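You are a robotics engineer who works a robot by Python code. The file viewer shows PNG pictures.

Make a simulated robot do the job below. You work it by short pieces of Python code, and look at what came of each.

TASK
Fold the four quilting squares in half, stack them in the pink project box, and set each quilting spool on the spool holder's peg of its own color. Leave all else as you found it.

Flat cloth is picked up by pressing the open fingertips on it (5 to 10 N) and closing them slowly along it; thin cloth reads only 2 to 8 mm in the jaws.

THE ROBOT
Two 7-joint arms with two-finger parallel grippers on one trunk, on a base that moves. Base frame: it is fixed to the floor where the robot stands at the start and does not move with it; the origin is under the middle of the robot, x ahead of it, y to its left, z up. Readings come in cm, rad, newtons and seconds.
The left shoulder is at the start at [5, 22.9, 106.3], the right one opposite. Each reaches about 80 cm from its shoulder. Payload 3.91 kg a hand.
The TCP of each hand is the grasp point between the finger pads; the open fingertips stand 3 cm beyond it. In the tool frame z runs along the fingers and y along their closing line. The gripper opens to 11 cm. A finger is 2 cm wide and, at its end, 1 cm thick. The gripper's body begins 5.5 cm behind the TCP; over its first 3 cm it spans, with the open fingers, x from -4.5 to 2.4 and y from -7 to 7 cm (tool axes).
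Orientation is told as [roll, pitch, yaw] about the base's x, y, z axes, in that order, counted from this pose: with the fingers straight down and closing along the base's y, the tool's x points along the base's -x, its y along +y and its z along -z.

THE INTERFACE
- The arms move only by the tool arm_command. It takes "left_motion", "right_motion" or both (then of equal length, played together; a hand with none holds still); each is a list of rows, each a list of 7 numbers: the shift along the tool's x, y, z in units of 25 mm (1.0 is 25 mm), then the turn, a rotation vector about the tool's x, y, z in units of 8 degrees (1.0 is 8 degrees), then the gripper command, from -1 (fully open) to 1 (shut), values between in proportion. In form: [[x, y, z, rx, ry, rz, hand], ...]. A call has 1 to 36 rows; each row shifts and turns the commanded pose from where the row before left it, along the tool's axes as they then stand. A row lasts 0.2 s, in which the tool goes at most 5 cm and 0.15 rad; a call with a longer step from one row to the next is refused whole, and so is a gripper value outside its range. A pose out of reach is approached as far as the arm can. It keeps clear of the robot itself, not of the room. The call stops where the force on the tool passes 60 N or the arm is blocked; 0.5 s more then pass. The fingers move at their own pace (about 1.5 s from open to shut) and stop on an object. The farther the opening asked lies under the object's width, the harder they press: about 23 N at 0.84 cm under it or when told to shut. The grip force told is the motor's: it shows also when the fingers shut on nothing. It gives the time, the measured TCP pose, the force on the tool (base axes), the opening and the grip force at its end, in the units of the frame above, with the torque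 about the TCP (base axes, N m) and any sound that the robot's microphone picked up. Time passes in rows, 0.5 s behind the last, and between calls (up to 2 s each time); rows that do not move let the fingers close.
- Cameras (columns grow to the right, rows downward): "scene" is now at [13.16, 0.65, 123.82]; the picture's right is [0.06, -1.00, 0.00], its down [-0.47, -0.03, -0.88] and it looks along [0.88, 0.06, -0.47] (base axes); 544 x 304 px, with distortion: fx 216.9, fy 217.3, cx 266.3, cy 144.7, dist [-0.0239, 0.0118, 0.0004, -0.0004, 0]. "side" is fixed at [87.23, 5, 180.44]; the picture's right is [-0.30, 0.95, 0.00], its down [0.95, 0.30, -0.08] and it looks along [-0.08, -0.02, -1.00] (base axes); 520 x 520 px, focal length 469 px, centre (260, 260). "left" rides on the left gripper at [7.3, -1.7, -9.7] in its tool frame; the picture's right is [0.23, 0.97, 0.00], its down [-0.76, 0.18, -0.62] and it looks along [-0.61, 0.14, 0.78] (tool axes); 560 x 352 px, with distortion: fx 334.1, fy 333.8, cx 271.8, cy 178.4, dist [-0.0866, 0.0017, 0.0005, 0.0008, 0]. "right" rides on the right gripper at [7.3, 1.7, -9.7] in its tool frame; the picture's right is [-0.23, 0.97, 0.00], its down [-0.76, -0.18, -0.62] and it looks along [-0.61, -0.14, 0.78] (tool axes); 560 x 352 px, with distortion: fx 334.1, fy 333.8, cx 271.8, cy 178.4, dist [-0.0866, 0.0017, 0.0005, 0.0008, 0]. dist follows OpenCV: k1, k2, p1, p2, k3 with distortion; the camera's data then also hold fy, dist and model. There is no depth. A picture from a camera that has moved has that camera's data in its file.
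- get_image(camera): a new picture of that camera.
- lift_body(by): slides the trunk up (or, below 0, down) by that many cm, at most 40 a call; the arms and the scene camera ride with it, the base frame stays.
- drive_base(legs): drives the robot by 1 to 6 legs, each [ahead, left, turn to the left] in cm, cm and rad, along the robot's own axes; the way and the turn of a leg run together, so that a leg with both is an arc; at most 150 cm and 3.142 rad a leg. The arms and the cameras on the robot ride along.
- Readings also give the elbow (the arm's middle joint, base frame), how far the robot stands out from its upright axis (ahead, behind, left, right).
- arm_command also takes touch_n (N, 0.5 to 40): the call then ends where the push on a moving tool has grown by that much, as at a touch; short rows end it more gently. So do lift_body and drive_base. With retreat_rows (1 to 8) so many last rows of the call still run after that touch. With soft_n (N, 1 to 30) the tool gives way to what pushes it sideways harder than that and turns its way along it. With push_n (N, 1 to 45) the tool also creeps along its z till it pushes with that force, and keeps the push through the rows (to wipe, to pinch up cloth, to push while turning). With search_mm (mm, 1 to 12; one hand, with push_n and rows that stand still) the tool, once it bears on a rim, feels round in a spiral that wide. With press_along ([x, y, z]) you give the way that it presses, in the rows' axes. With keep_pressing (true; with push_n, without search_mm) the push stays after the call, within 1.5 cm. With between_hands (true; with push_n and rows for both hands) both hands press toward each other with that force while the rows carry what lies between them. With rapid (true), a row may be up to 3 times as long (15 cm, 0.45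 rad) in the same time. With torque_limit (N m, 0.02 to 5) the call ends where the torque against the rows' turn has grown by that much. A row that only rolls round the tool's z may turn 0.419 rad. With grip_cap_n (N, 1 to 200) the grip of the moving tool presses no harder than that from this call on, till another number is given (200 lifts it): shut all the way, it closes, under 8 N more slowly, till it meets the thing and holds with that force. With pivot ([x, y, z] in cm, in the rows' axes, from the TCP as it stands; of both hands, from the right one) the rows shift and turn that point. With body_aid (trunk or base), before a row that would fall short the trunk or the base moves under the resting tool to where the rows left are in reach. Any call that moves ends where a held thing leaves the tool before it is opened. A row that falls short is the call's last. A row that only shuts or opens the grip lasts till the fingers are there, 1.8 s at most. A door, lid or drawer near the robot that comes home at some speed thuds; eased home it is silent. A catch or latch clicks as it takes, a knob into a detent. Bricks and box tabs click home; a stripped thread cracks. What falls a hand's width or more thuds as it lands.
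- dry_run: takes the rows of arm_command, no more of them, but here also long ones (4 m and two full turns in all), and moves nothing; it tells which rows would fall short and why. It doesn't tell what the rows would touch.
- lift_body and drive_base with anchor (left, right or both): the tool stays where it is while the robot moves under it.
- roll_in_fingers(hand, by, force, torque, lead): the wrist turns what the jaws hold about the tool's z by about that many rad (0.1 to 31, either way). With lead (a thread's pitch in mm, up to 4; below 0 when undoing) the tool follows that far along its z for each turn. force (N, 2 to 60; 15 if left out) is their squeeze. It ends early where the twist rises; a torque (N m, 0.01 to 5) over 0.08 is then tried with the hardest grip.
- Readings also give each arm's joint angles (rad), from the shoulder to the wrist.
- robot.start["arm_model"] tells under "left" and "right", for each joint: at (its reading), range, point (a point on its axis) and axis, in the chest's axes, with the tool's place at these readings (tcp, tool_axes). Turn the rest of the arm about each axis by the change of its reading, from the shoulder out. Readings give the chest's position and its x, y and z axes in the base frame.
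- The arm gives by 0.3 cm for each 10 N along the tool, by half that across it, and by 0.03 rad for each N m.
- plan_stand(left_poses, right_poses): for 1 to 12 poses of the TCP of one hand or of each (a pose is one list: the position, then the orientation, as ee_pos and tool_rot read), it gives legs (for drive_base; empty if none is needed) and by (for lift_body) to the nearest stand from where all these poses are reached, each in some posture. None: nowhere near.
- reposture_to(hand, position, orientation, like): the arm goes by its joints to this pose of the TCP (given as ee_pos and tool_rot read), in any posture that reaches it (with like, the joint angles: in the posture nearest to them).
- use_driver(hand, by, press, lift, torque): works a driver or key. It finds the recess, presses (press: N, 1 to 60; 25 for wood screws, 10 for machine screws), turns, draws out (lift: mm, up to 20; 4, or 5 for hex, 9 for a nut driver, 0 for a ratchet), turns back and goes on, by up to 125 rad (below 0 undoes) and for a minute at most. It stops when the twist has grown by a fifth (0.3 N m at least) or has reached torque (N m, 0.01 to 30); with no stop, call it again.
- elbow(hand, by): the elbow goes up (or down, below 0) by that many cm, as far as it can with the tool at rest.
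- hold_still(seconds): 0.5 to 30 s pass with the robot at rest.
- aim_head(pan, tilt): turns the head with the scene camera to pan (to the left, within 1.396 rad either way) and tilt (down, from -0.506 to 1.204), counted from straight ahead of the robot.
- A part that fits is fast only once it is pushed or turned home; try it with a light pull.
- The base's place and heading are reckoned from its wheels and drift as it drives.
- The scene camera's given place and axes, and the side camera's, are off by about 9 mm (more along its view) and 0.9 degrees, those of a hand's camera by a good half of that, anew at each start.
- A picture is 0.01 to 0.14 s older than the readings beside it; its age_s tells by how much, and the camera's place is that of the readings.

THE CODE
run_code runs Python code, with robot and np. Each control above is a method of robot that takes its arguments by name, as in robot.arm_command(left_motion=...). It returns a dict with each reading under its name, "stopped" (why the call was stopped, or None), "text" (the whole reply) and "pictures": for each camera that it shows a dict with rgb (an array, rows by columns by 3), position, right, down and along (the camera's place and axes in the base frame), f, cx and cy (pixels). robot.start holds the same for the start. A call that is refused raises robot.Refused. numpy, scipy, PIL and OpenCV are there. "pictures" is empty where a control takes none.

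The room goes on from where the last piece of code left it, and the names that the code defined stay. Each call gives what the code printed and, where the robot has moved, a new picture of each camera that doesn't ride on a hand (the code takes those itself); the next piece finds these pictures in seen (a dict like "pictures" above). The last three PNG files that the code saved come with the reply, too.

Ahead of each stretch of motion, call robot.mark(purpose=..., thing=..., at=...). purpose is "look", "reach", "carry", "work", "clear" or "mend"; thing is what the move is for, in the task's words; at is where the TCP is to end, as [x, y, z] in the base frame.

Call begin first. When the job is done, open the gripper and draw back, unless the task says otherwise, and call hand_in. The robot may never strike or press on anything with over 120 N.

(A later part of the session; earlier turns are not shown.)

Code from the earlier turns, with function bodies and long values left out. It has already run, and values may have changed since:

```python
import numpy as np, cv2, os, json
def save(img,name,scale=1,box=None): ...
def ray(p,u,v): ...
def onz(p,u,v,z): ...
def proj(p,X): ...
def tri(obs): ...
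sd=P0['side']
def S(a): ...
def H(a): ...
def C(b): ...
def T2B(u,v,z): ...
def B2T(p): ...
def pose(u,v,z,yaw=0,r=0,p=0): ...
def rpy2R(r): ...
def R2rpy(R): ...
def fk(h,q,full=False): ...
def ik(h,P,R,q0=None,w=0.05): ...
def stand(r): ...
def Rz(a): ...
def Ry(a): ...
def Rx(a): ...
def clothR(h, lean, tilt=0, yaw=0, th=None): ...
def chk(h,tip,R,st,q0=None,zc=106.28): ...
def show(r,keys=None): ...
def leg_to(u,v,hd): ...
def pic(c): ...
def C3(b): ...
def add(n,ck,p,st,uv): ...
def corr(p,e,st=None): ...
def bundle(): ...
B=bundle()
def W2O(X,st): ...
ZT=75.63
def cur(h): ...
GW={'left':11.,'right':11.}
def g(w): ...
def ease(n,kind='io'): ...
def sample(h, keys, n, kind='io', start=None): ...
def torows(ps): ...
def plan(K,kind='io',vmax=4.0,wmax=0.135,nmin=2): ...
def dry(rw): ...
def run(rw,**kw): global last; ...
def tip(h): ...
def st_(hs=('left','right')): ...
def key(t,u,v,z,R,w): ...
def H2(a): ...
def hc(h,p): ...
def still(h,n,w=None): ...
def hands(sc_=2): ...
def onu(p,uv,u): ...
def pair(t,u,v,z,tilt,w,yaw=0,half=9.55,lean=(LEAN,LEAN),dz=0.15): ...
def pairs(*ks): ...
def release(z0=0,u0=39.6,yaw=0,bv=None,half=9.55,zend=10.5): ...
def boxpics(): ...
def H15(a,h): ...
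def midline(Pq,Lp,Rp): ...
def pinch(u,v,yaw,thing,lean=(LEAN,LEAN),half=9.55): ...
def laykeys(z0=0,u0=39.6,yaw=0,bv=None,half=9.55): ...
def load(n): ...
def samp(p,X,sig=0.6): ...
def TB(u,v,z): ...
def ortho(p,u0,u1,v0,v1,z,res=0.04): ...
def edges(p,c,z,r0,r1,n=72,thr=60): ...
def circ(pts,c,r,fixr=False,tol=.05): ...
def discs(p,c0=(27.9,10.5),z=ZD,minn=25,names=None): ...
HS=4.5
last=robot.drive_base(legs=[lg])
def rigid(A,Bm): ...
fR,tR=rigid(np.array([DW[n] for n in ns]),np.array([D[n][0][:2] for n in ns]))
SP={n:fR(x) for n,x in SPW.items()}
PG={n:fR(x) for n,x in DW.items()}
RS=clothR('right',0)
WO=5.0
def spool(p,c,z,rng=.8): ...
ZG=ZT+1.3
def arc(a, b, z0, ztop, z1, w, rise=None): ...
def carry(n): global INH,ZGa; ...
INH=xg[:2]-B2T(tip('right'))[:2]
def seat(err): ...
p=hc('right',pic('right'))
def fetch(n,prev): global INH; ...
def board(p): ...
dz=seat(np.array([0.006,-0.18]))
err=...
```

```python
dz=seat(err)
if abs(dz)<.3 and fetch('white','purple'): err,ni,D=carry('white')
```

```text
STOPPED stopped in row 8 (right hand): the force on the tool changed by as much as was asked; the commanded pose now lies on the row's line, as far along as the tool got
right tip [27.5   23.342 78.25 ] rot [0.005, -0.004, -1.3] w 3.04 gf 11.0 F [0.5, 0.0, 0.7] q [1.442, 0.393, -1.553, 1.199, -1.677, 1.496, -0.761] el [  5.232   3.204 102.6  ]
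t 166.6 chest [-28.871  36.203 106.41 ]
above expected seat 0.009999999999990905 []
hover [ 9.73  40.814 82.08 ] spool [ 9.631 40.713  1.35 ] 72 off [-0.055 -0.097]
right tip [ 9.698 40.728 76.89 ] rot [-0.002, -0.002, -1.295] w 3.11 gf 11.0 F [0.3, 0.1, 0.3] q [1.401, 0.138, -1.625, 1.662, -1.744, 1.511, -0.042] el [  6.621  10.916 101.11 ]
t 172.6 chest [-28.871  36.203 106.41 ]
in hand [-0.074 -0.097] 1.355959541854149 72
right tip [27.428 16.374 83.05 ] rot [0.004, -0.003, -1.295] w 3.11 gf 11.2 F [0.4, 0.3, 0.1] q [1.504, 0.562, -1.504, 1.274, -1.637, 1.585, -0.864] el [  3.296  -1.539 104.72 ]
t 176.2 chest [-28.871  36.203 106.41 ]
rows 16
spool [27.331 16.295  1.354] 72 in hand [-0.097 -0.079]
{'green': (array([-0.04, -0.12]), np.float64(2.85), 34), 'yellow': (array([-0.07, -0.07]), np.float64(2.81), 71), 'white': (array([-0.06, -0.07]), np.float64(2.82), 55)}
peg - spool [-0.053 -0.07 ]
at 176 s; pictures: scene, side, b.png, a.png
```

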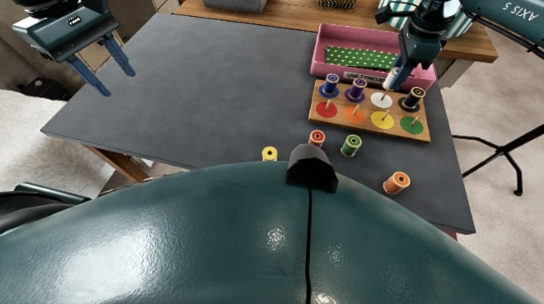

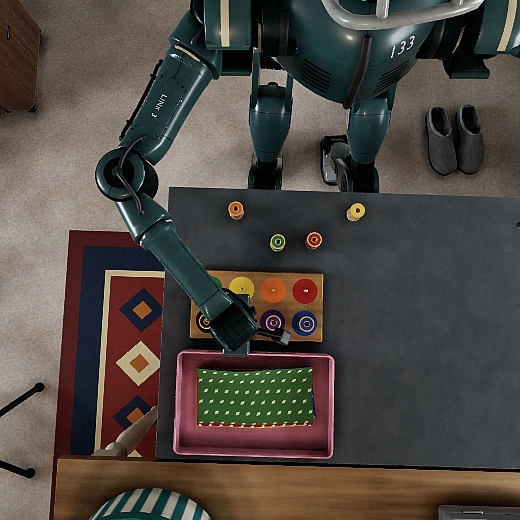

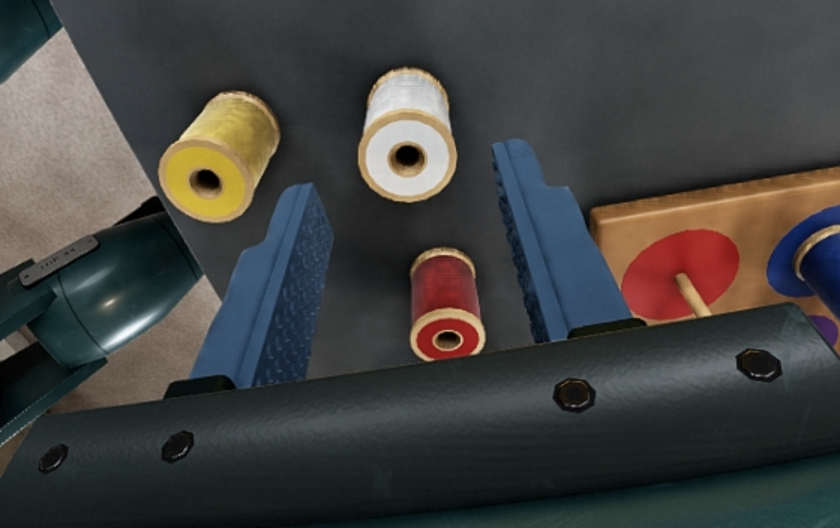

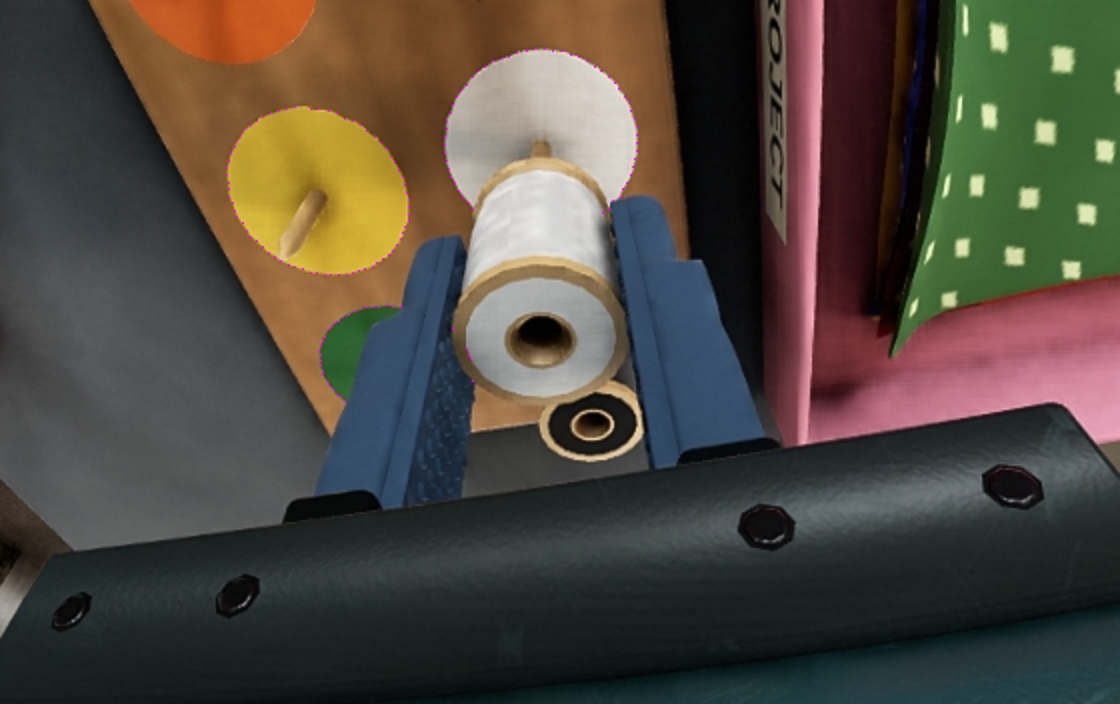

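```python
dz=seat(err)
if abs(dz)<.3 and fetch('green','white'): err,ni,D=carry('green')
```

```text
STOPPED stopped in row 8 (right hand): the force on the tool changed by as much as was asked; the commanded pose now lies on the row's line, as far along as the tool got
right tip [27.345 16.347 78.25 ] rot [0.002, 0.005, -1.295] w 3.11 gf 11.1 F [0.1, -0.2, 0.7] q [1.426, 0.559, -1.527, 1.258, -1.676, 1.497, -0.874] el [  3.118  -1.51  102.5  ]
t 179.0 chest [-28.871  36.203 106.41 ]
above expected seat 0.050031499860878625 []
hover [10.026 24.25  82.   ] spool [ 9.866 24.217  1.346] 72 off [-0.125  0.041]
right tip [ 9.952 24.213 76.9  ] rot [0.003, 0.0, -1.291] w 3.11 gf 11.2 F [0.4, -0.2, 0.3] q [1.365, 0.668, -1.587, 2.0, -1.782, 1.508, -0.239] el [  1.026  -4.443 101.2  ]
t 184.6 chest [-28.877  36.183 106.41 ]
in hand [-0.115 -0.07 ] 1.3544288425309383 72
right tip [20.317  9.326 82.91 ] rot [-0.005, 0.0, -1.3] w 3.11 gf 11.9 F [0.1, 0.1, 0.3] q [1.459, 0.888, -1.463, 1.641, -1.637, 1.599, -0.822] el [ -3.004  -9.543 104.31 ]
t 187.0 chest [-28.877  36.183 106.41 ]
rows 10
spool [20.215  9.26   1.352] 72 in hand [-0.102 -0.067]
{'green': (array([-0.1 ,  0.04]), np.float64(2.81), 54), 'black': (array([-0.03,  0.06]), np.float64(2.81), 38)}
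peg - spool [-0.101  0.133]
at 187 s; pictures: scene, side, b.png, a.png
```

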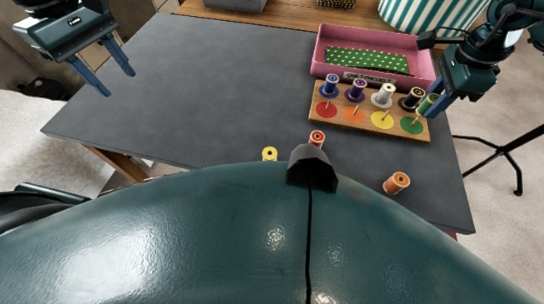

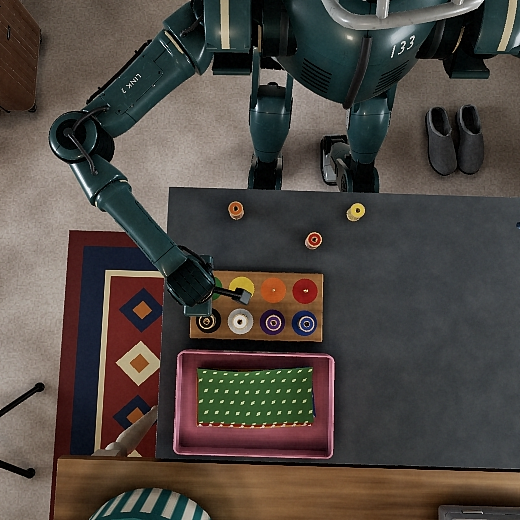

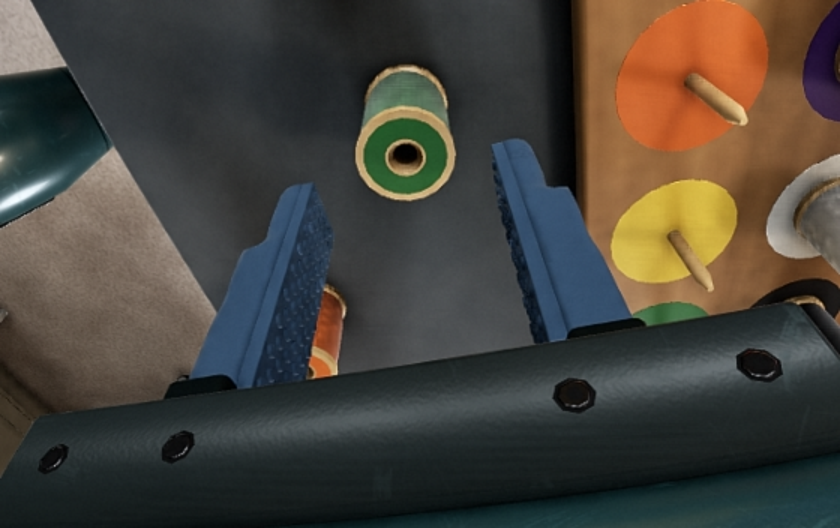

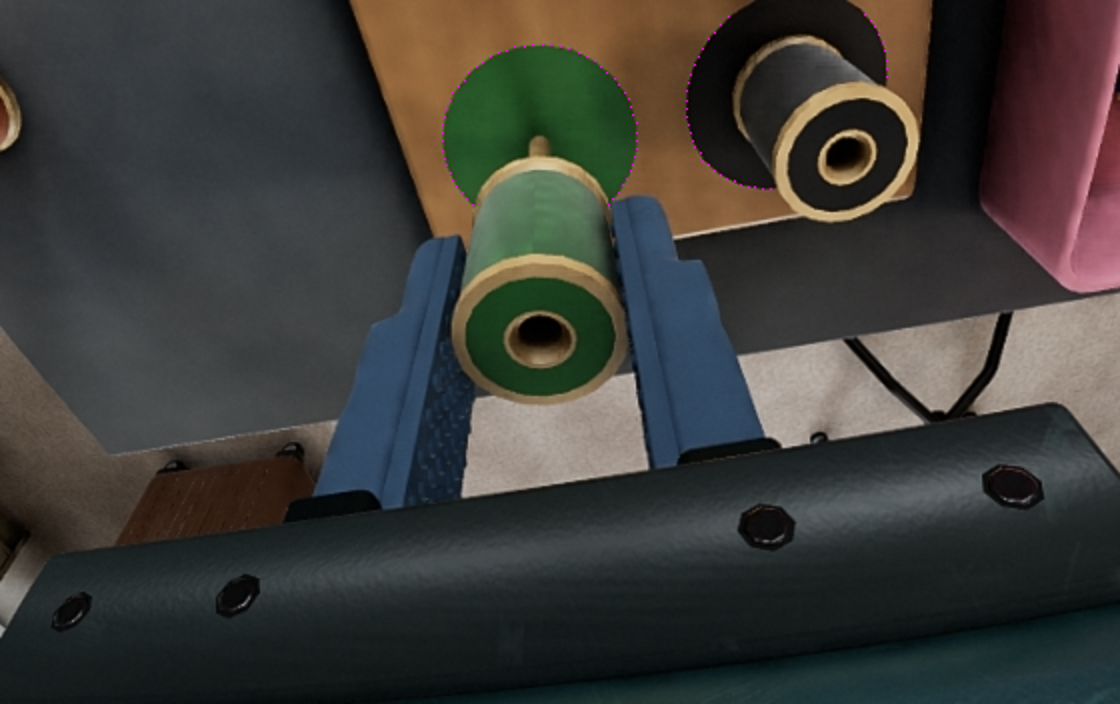

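```python
dz=seat(err)
if abs(dz)<.3 and fetch('orange','green'): err,ni,D=carry('orange')
```

```text
STOPPED stopped in row 8 (right hand): the force on the tool changed by as much as was asked; the commanded pose now lies on the row's line, as far along as the tool got
right tip [20.224  9.469 78.24 ] rot [0.003, 0.002, -1.3] w 3.11 gf 11.3 F [0.2, 0.0, 0.9] q [1.398, 0.885, -1.524, 1.635, -1.686, 1.487, -0.817] el [ -3.107  -9.504 102.79 ]
t 189.8 chest [-28.874  36.193 106.37 ]
above expected seat 0.030005999970981634 []
hover [ 2.828 14.888 81.91 ] spool [ 2.745 14.979  1.349] 72 off [-0.126  0.101]
right tip [ 2.827 14.98  76.99 ] rot [0.0, 0.002, -1.297] w 3.15 gf 11.6 F [0.1, 0.0, 0.3] q [1.312, 1.07, -1.581, 2.33, -1.826, 1.484, -0.302] el [ -7.898 -12.946 102.1  ]
t 195.1 chest [-28.874  36.193 106.33 ]
in hand [-0.117 -0.099] 1.357214728138133 72
right tip [20.534 23.513 82.84 ] rot [-0.002, -0.002, -1.295] w 3.11 gf 10.7 F [0.2, -0.4, 0.2] q [1.478, 0.546, -1.491, 1.585, -1.649, 1.606, -0.541] el [  3.5    -1.223 104.01 ]
t 197.7 chest [-28.864  36.19  106.4  ]
rows 11
spool [20.438 23.424  1.358] 72 in hand [-0.096 -0.09 ]
{'green': (array([-0.02, -0.09]), np.float64(2.84), 29), 'orange': (array([-0.02, -0.01]), np.float64(2.81), 53), 'white': (array([-0.01, -0.04]), np.float64(2.8), 39), 'purple': (array([-0.03, -0.02]), np.float64(2.81), 42)}
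peg - spool [-0.088 -0.06 ]
at 198 s; pictures: scene, side, b.png, a.png
```

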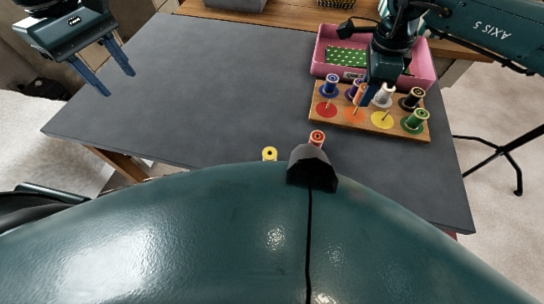

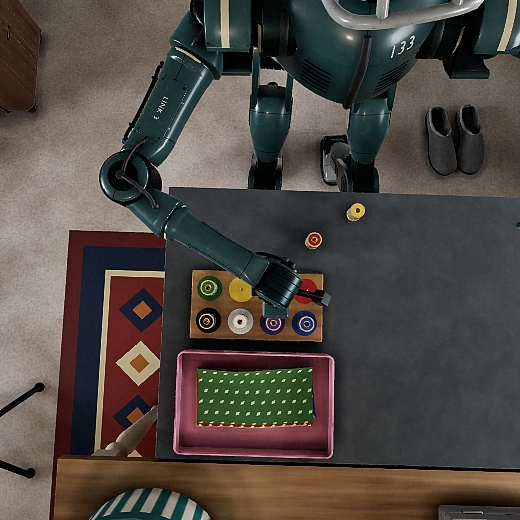

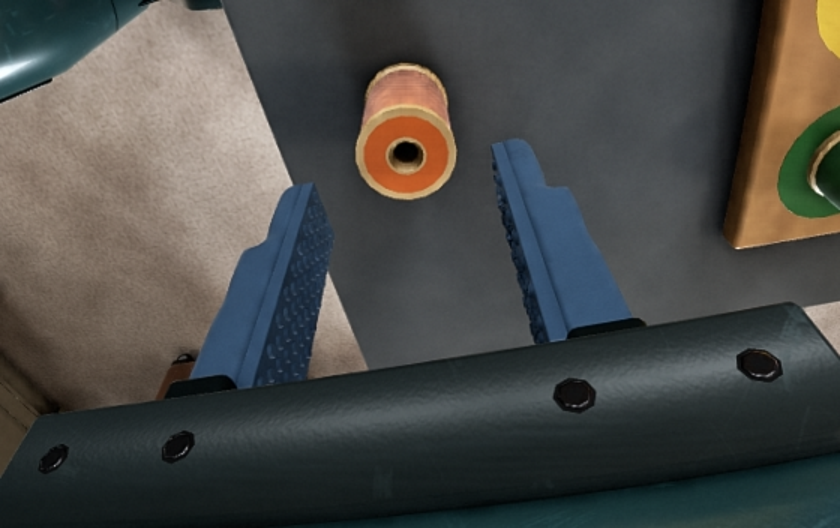

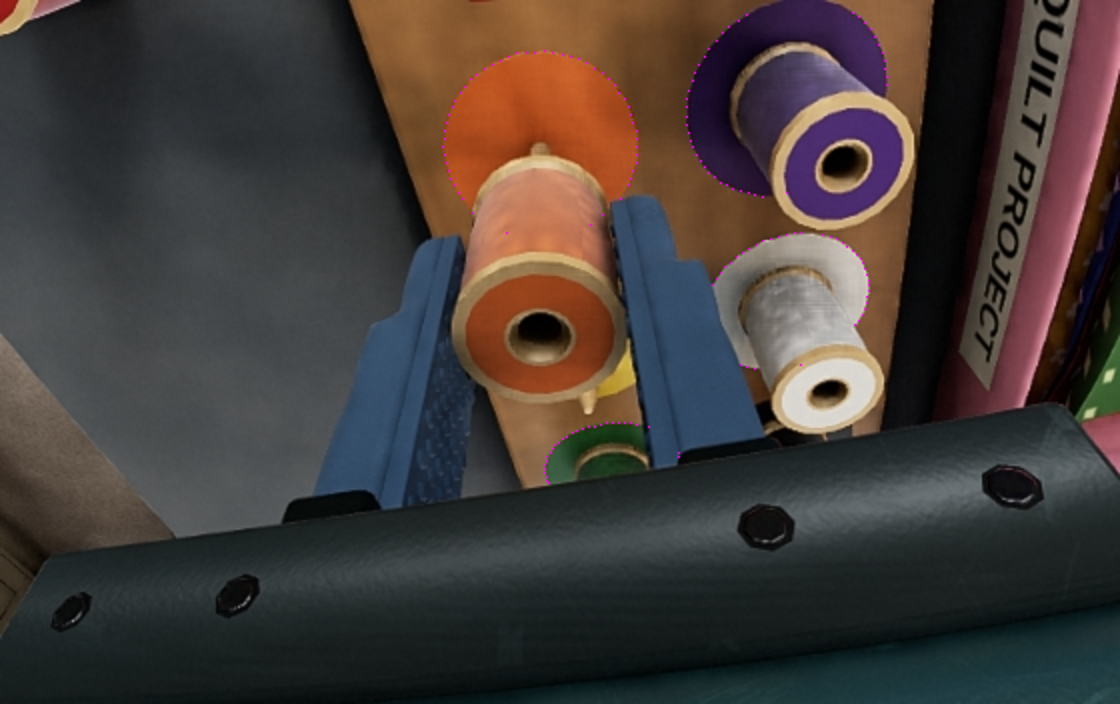

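```python
dz=seat(err)
if abs(dz)<.3 and fetch('red','orange'): err,ni,D=carry('red')
```

```text
STOPPED stopped in row 8 (right hand): the force on the tool changed by as much as was asked; the commanded pose now lies on the row's line, as far along as the tool got
right tip [20.431 23.48  78.3  ] rot [-0.002, -0.002, -1.295] w 3.11 gf 11.4 F [0.0, 0.0, 1.1] q [1.403, 0.545, -1.529, 1.573, -1.714, 1.529, -0.546] el [  3.236  -1.128 101.89 ]
t 200.4 chest [-28.874  36.193 106.4  ]
above expected seat 5.9999860013704165e-06 []
hover [ 9.46  32.111 81.88 ] spool [ 9.298 32.087  1.347] 72 off [-0.146  0.034]
right tip [ 9.419 32.064 76.93 ] rot [0.002, 0.005, -1.3] w 3.15 gf 11.3 F [0.2, 0.1, 0.7] q [1.356, 0.422, -1.578, 1.894, -1.787, 1.539, -0.096] el [  4.512   2.378 100.2  ]
t 205.4 chest [-28.874  36.193 106.4  ]
in hand [-0.121 -0.022] 1.3515650846162308 72
right tip [20.641 30.535 83.07 ] rot [-0.002, -0.006, -1.291] w 3.15 gf 11.1 F [0.0, 0.1, 0.1] q [1.48, 0.347, -1.485, 1.475, -1.663, 1.623, -0.457] el [  5.763   4.613 103.92 ]
t 207.1 chest [-28.874  36.193 106.4  ]
rows 6
spool [20.548 30.539  1.355] 72 in hand [-0.093  0.004]
{'red': (array([-0.01, -0.09]), np.float64(2.81), 53), 'purple': (array([0.07, 0.04]), np.float64(2.78), 35), 'blue': (array([-0.01, -0.05]), np.float64(2.8), 40)}
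peg - spool [-0.063 -0.138]
at 207 s; pictures: scene, side, b.png, a.png
```

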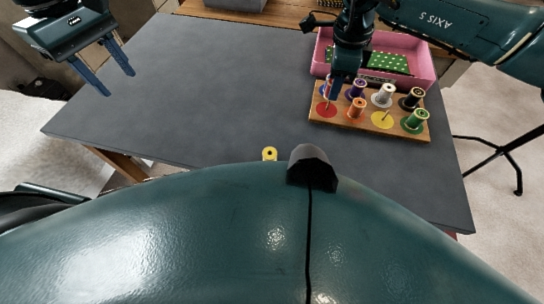

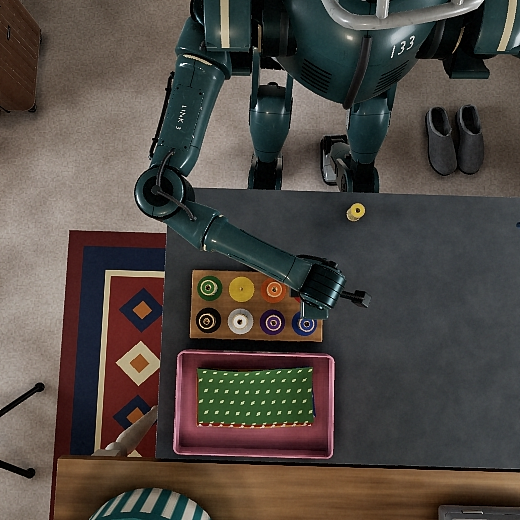

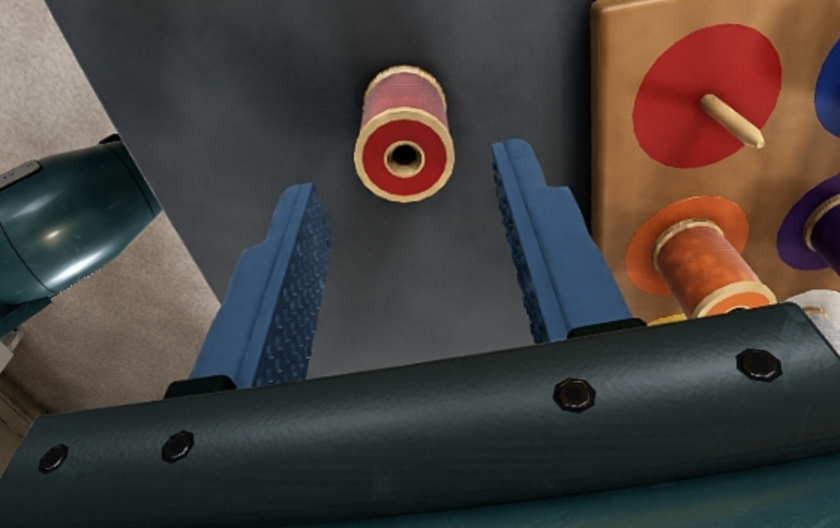

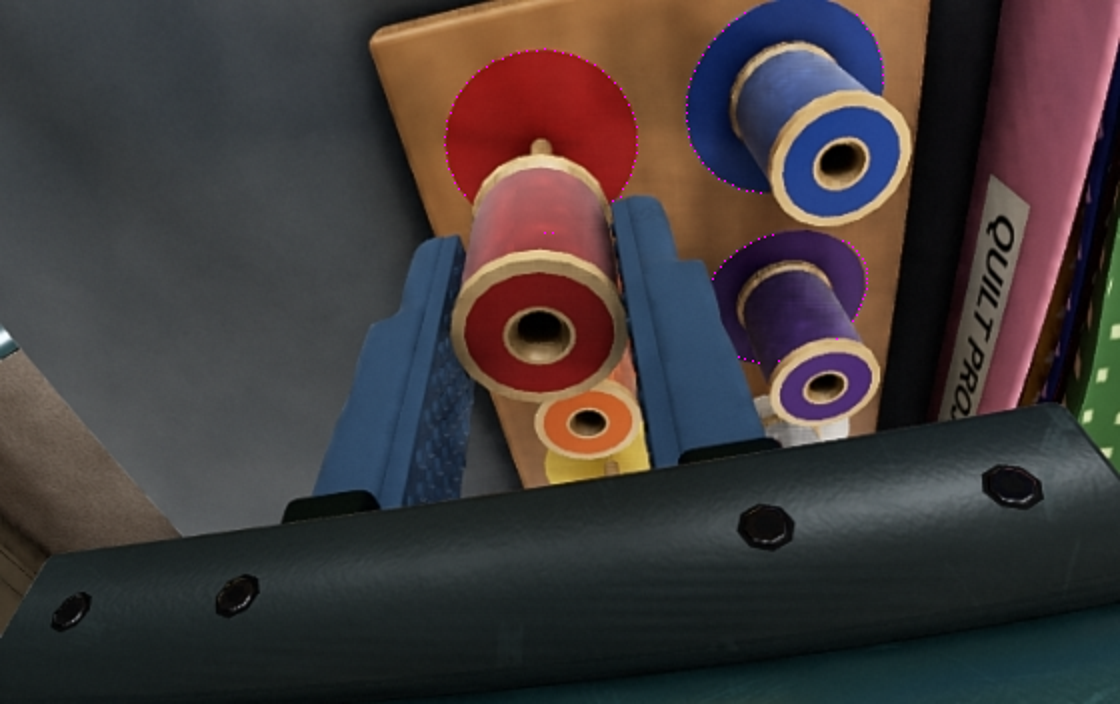

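```python
dz=seat(err)
if abs(dz)<.3 and fetch('yellow','red'): err,ni,D=carry('yellow')
```

```text
STOPPED stopped in row 8 (right hand): the force on the tool changed by as much as was asked; the commanded pose now lies on the row's line, as far along as the tool got
right tip [20.514 30.448 78.27 ] rot [-0.003, 0.002, -1.3] w 3.15 gf 11.0 F [-0.2, -0.1, 1.0] q [1.403, 0.351, -1.525, 1.463, -1.723, 1.539, -0.459] el [  5.512   4.496 101.49 ]
t 209.8 chest [-28.874  36.193 106.4  ]
above expected seat 0.029976000115979673 []
hover [ 2.888 41.657 81.87 ] spool [ 2.895 41.302  1.395] 45 off [ 0.043 -0.347]
right tip [ 2.971 41.294 77.   ] rot [-0.003, -0.007, -1.291] w 3.15 gf 10.7 F [0.1, -0.3, 0.5] q [1.36, 0.119, -1.623, 1.861, -1.789, 1.564, 0.171] el [ 6.346 11.492 99.81 ]
t 215.8 chest [-28.874  36.193 106.4  ]
in hand [-0.097  0.091] 1.356576004237283 72
right tip [20.383 16.227 82.9  ] rot [-0.002, 0.003, -1.3] w 3.15 gf 10.6 F [-0.1, 0.1, 0.4] q [1.449, 0.735, -1.447, 1.644, -1.655, 1.616, -0.668] el [  0.269  -6.1   103.71 ]
t 219.4 chest [-28.874  36.193 106.4  ]
rows 16
spool [20.273 16.346  1.351] 72 in hand [-0.11   0.119]
{'yellow': (array([-0.06,  0.01]), np.float64(2.81), 54), 'black': (array([0.  , 0.05]), np.float64(2.79), 41), 'white': (array([-0.04,  0.01]), np.float64(2.81), 42)}
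peg - spool [-0.039  0.056]
at 219 s; pictures: scene, side, b.png, a.png
```

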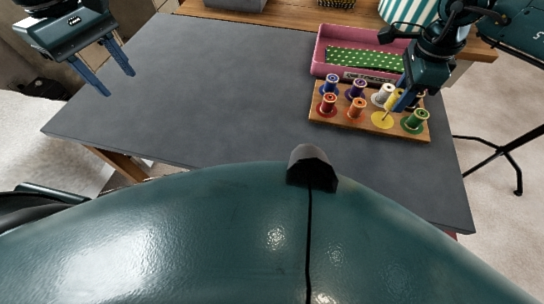

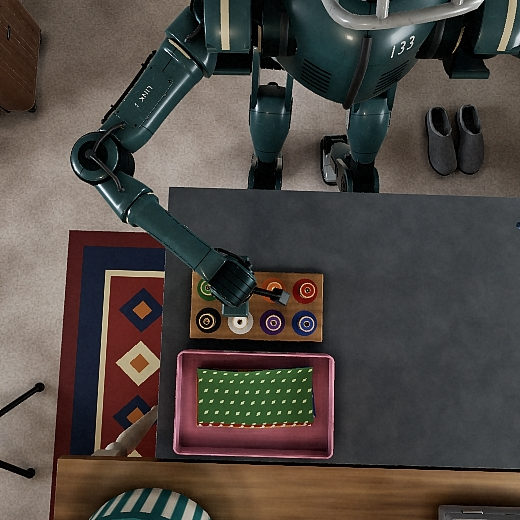

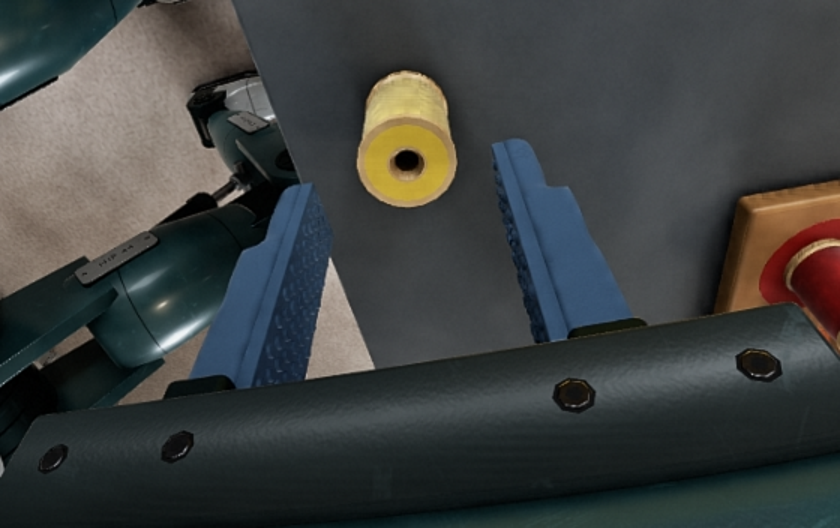

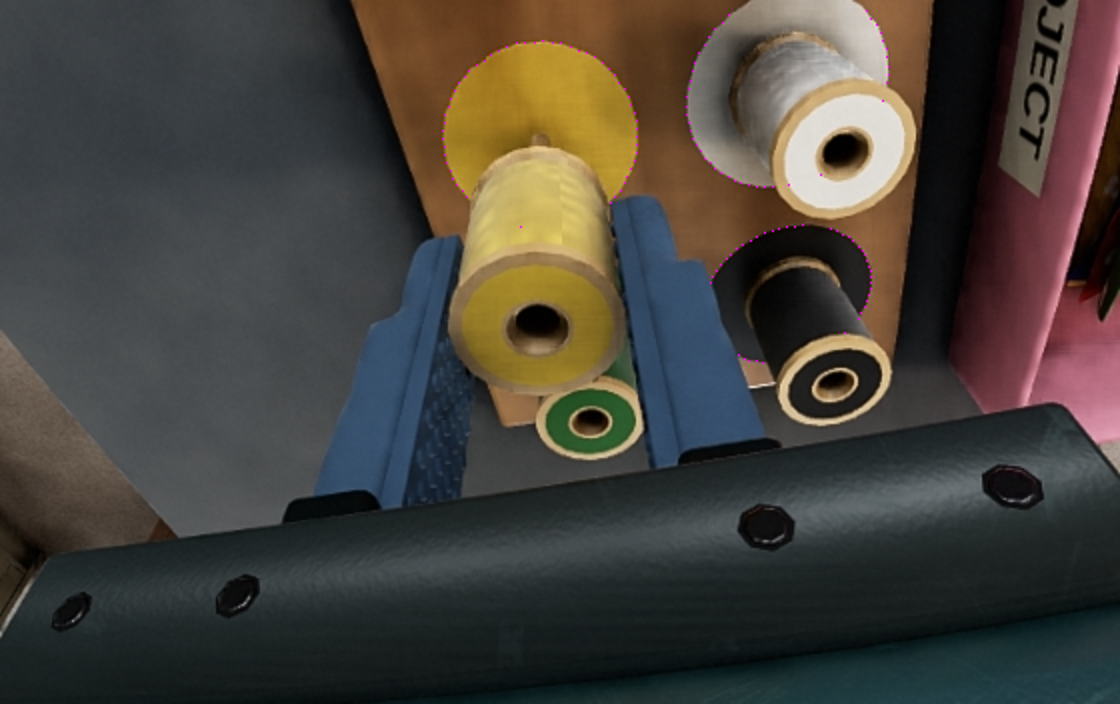

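```python
dz=seat(err)
if abs(dz)<.3:
    t0=B2T(tip('right'));GW['right']=WO
    K={'right':[key(.28,t0[0]-.3,t0[1],82.5,RS,WO),key(.5,t0[0]-4,t0[1]-2,87.5,RS,WO+1.5),key(1,3,5,ZT+19,RS,11)]}
    rw,ps=plan(K,vmax=4.0)
    R_=still('right',2,WO)+rw['right'];n=len(R_)
    L_=[[0,0,0,0,0,0,g(min(11,5+6*(i+1)/(n-2)))] for i in range(n)]
    robot.mark(purpose='clear',thing='yellow quilting spool',at=list(map(float,K['right'][-1][1])))
    run({'right':R_,'left':L_});st_()
    F={c:pic(c) for c in('side','scene','right')}
    save(F['side']['rgb'],'a.png',5,(160,255,360,470));save(F['scene']['rgb'],'b.png',8,(295,15,450,150))
    save(np.hstack([sd['rgb'],F['side']['rgb']]),'c.png',1.5)
```

```text
STOPPED stopped in row 8 (right hand): the force on the tool changed by as much as was asked; the commanded pose now lies on the row's line, as far along as the tool got
right tip [20.287 16.308 78.3  ] rot [0.0, 0.003, -1.3] w 3.15 gf 10.9 F [0.1, -0.3, 0.6] q [1.37, 0.73, -1.482, 1.63, -1.719, 1.532, -0.672] el [ -0.021  -5.915 101.7  ]
t 222.1 chest [-28.874  36.193 106.4  ]
above expected seat -0.010073499369127603 []
left tip [ 4.988 71.901 91.55 ] rot [0.005, 0.141, 1.599] w 10.99 gf 0.0 F [0.2, 0.2, 0.5] q [1.497, 1.491, -1.253, 2.08, -1.319, 1.74, -1.19] el [-19.431  89.818 106.71 ]
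right tip [ 2.978  4.967 94.67 ] rot [0.007, -0.003, -1.292] w 10.85 gf 0.1 F [0.4, -0.3, 0.0] q [1.6, 1.363, -1.206, 2.253, -1.318, 1.868, -0.649] el [-15.806 -16.654 107.39 ]
t 226.1 chest [-28.883  36.196 106.4  ]
at 226 s; pictures: scene, side, a.png, b.png, c.png
```

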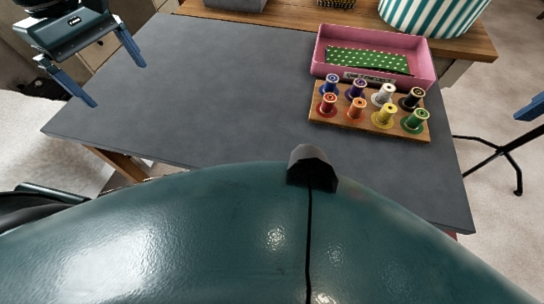

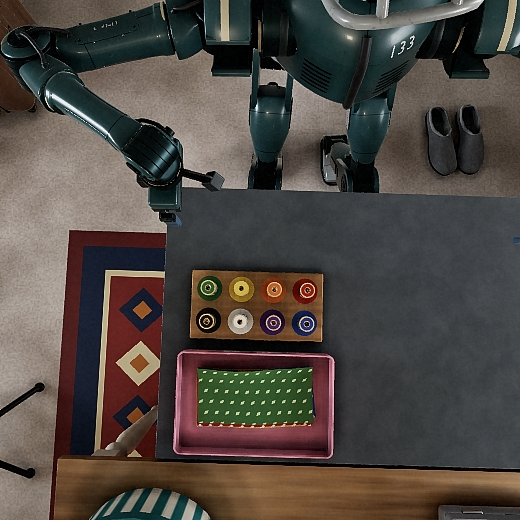

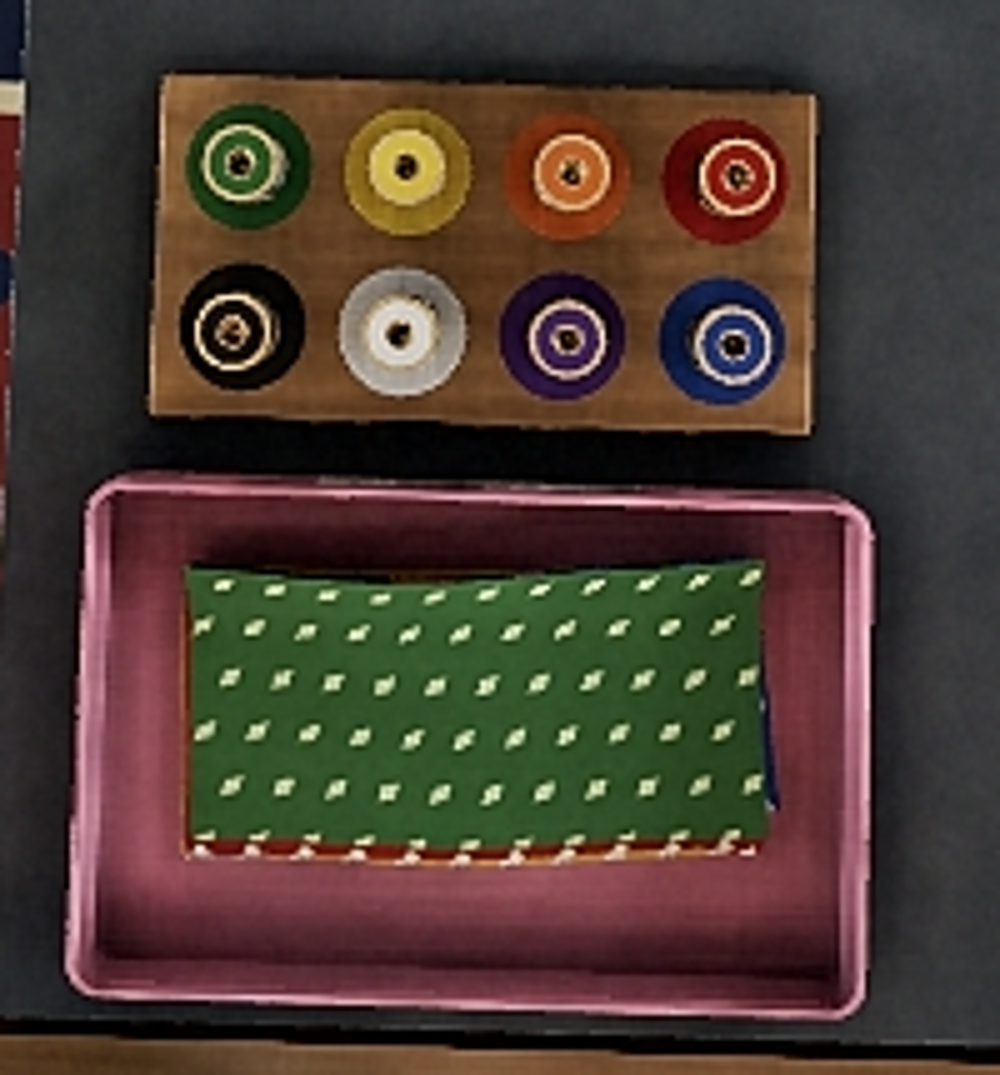

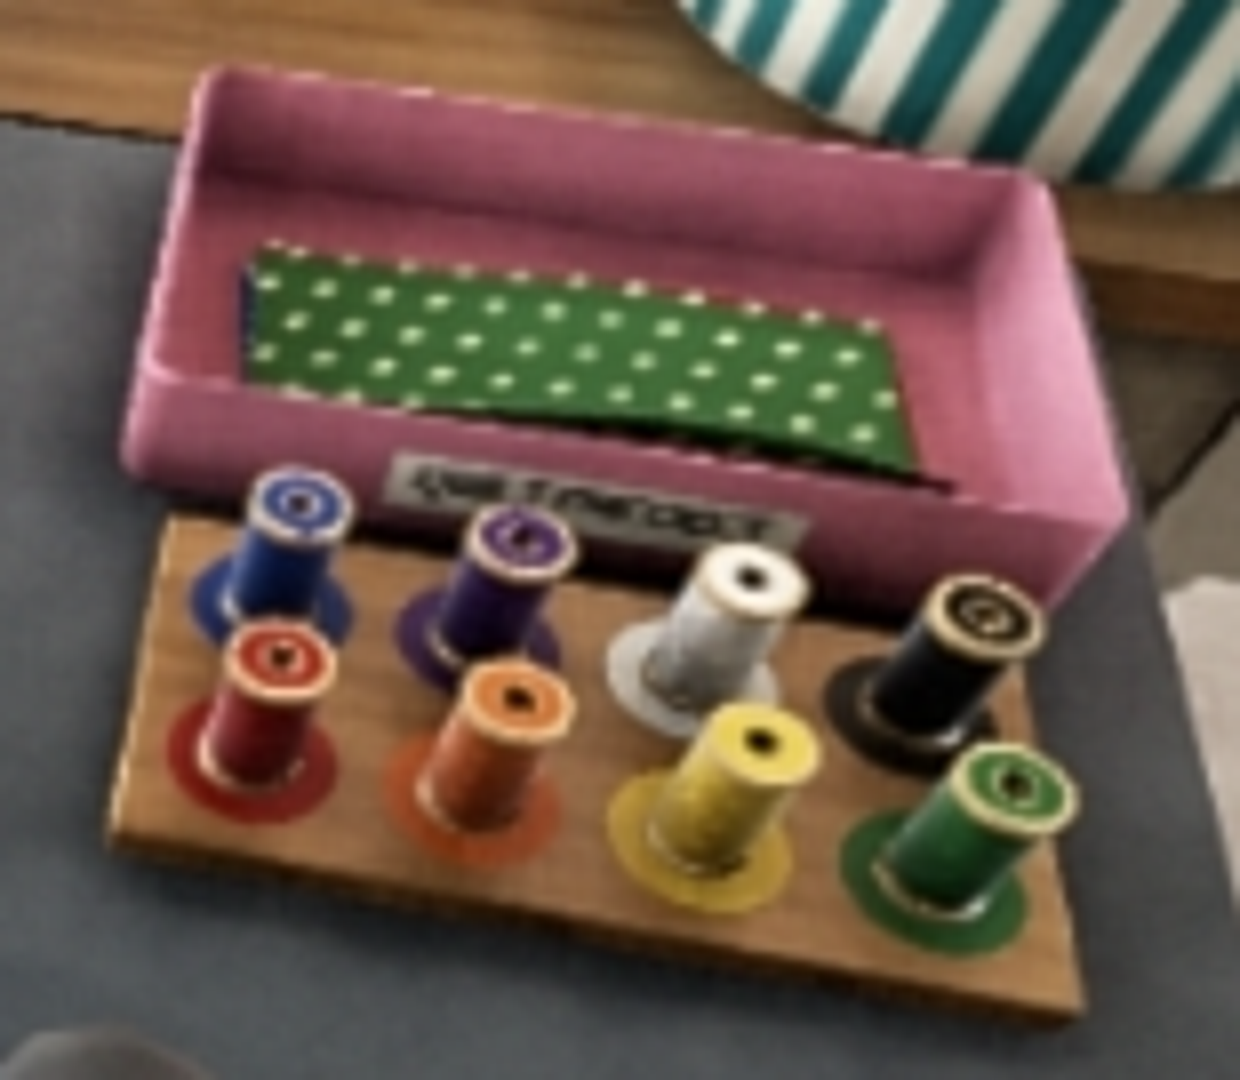

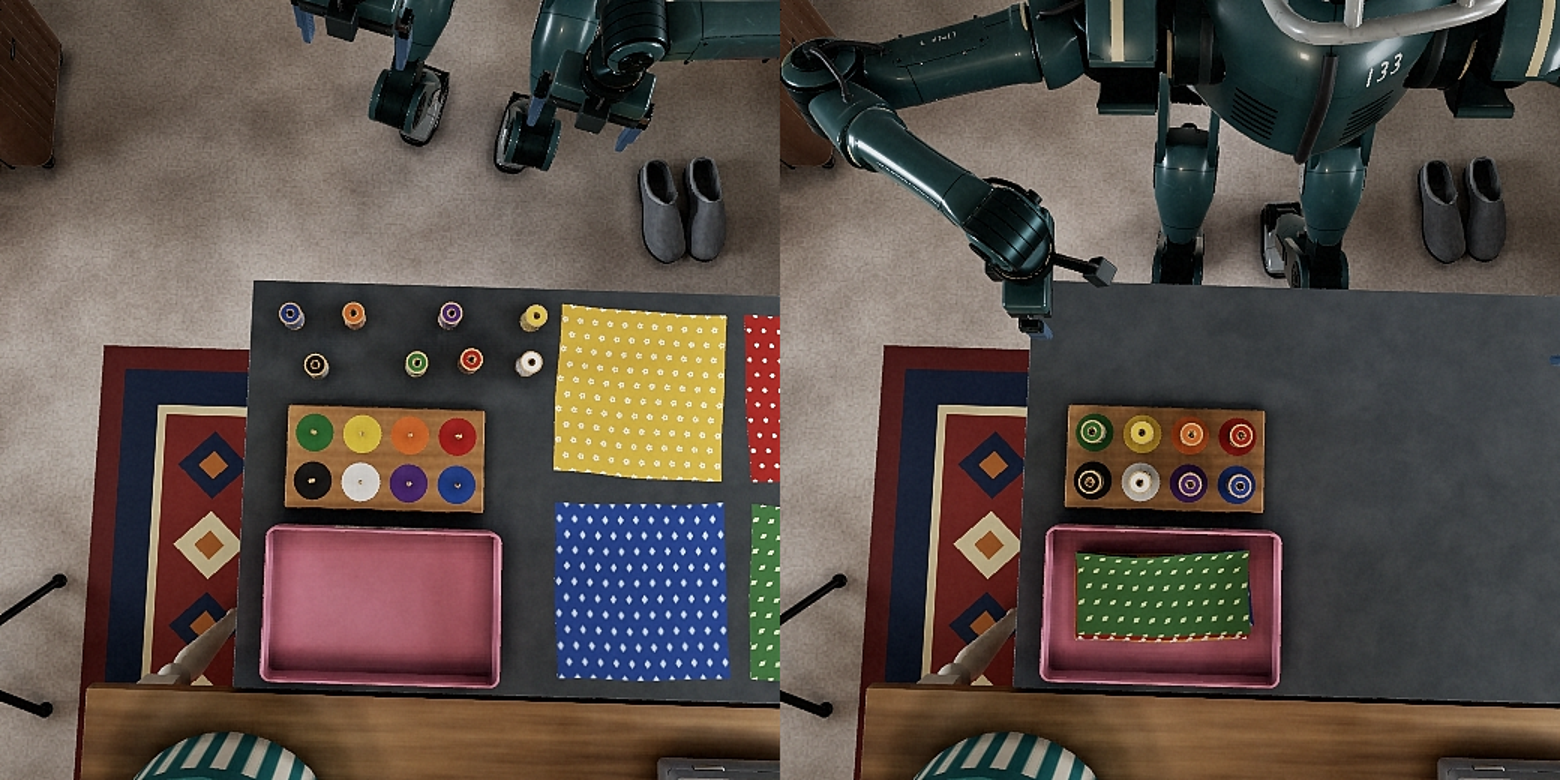

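```python
sF=corr(F['side'],B['E']['side']);cF=corr(F['scene'],B['E']['scene'])
def SA(a): return (160+a[0]/5-.4,255+a[1]/5-.4)
cs=[fR(B2T(onz(sF,*SA(a),ZT+z))[:2]) for a,z in[((188,567),3),((765,562),3),((768,838),1.3),((190,840),1.3)]];print(np.array(cs))
# fold edge from above, then its height from the head camera
fold=np.array([fR(B2T(onz(sF,*SA(a),ZT+3.3))[:2]) for a in[(188,567),(290,578),(400,588),(500,580),(620,570),(765,562)]])
for a in[(500,412),(600,412),(700,424),(800,445),(900,470)]:
    uv=(295+a[0]/8-.44,15+a[1]/8-.44);q=onu(cF,uv,38)
    for _ in range(3): q=onu(cF,uv,np.interp(q[1],fold[:,1],fold[:,0]))
    print(q[:2],'height',q[2]-ZT)
save(np.hstack([sd['rgb'][95:185,415:495],F['side']['rgb'][95:185,415:495]]),'a.png',7)
fs=sorted(os.listdir('pics'))
c=[f[:-5] for f in fs if f.endswith('right.json')]
c=[n for n in c if np.linalg.norm(B2T(json.load(open('pics/'+n+'.json'))['position'])[:2]-[29,23.7])<1.5];print(c)
save(load(c[-1])['rgb'],'b.png',5,(370,0,560,220))
```

```text
[[37.387  7.329]
 [36.875 32.072]
 [48.818 32.435]
 [49.187  7.5  ]]
[37.463 23.537] height 3.4620540971718015
[37.781 20.144] height 3.8227675094933318
[38.103 16.595] height 3.6944396846521386
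[37.862 13.125] height 3.6066194474568647
[37.56  9.65] height 3.40769752509604
['240_right']
at 226 s; pictures: a.png, b.png
```

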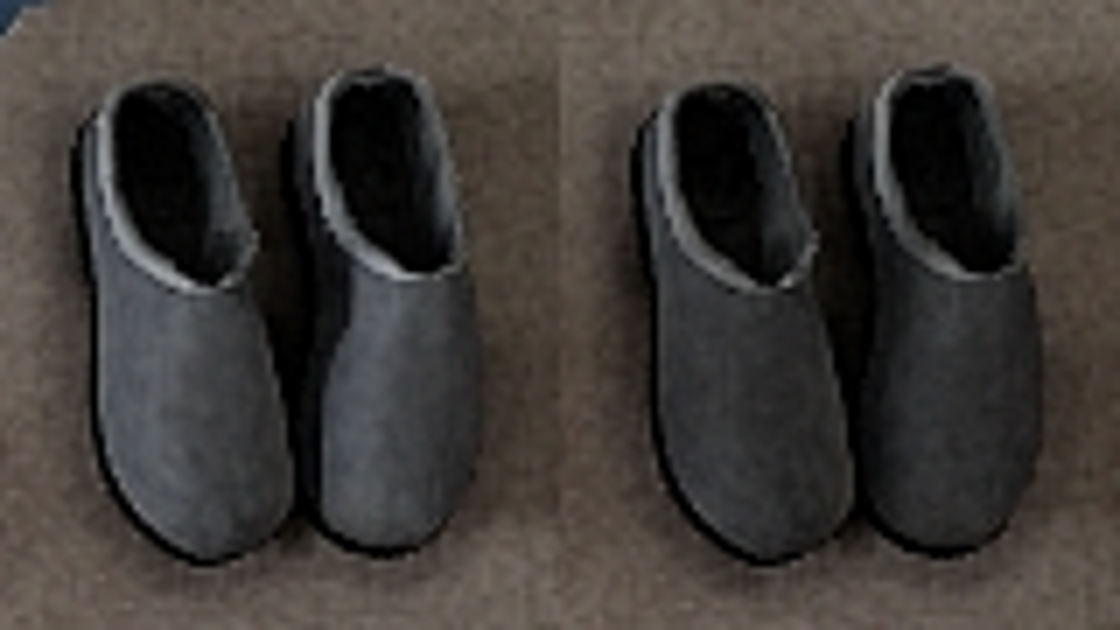

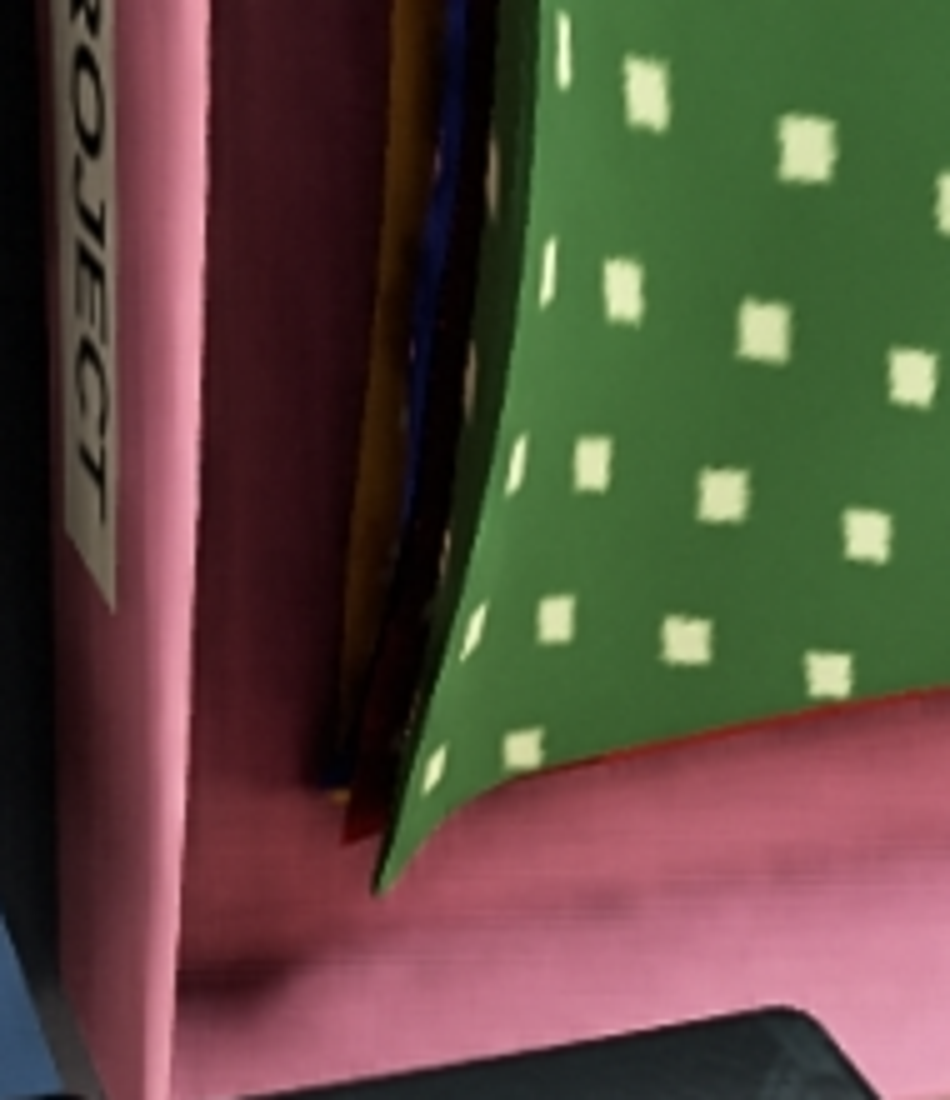

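Request:
hand_in()

```text
Handed in.
```

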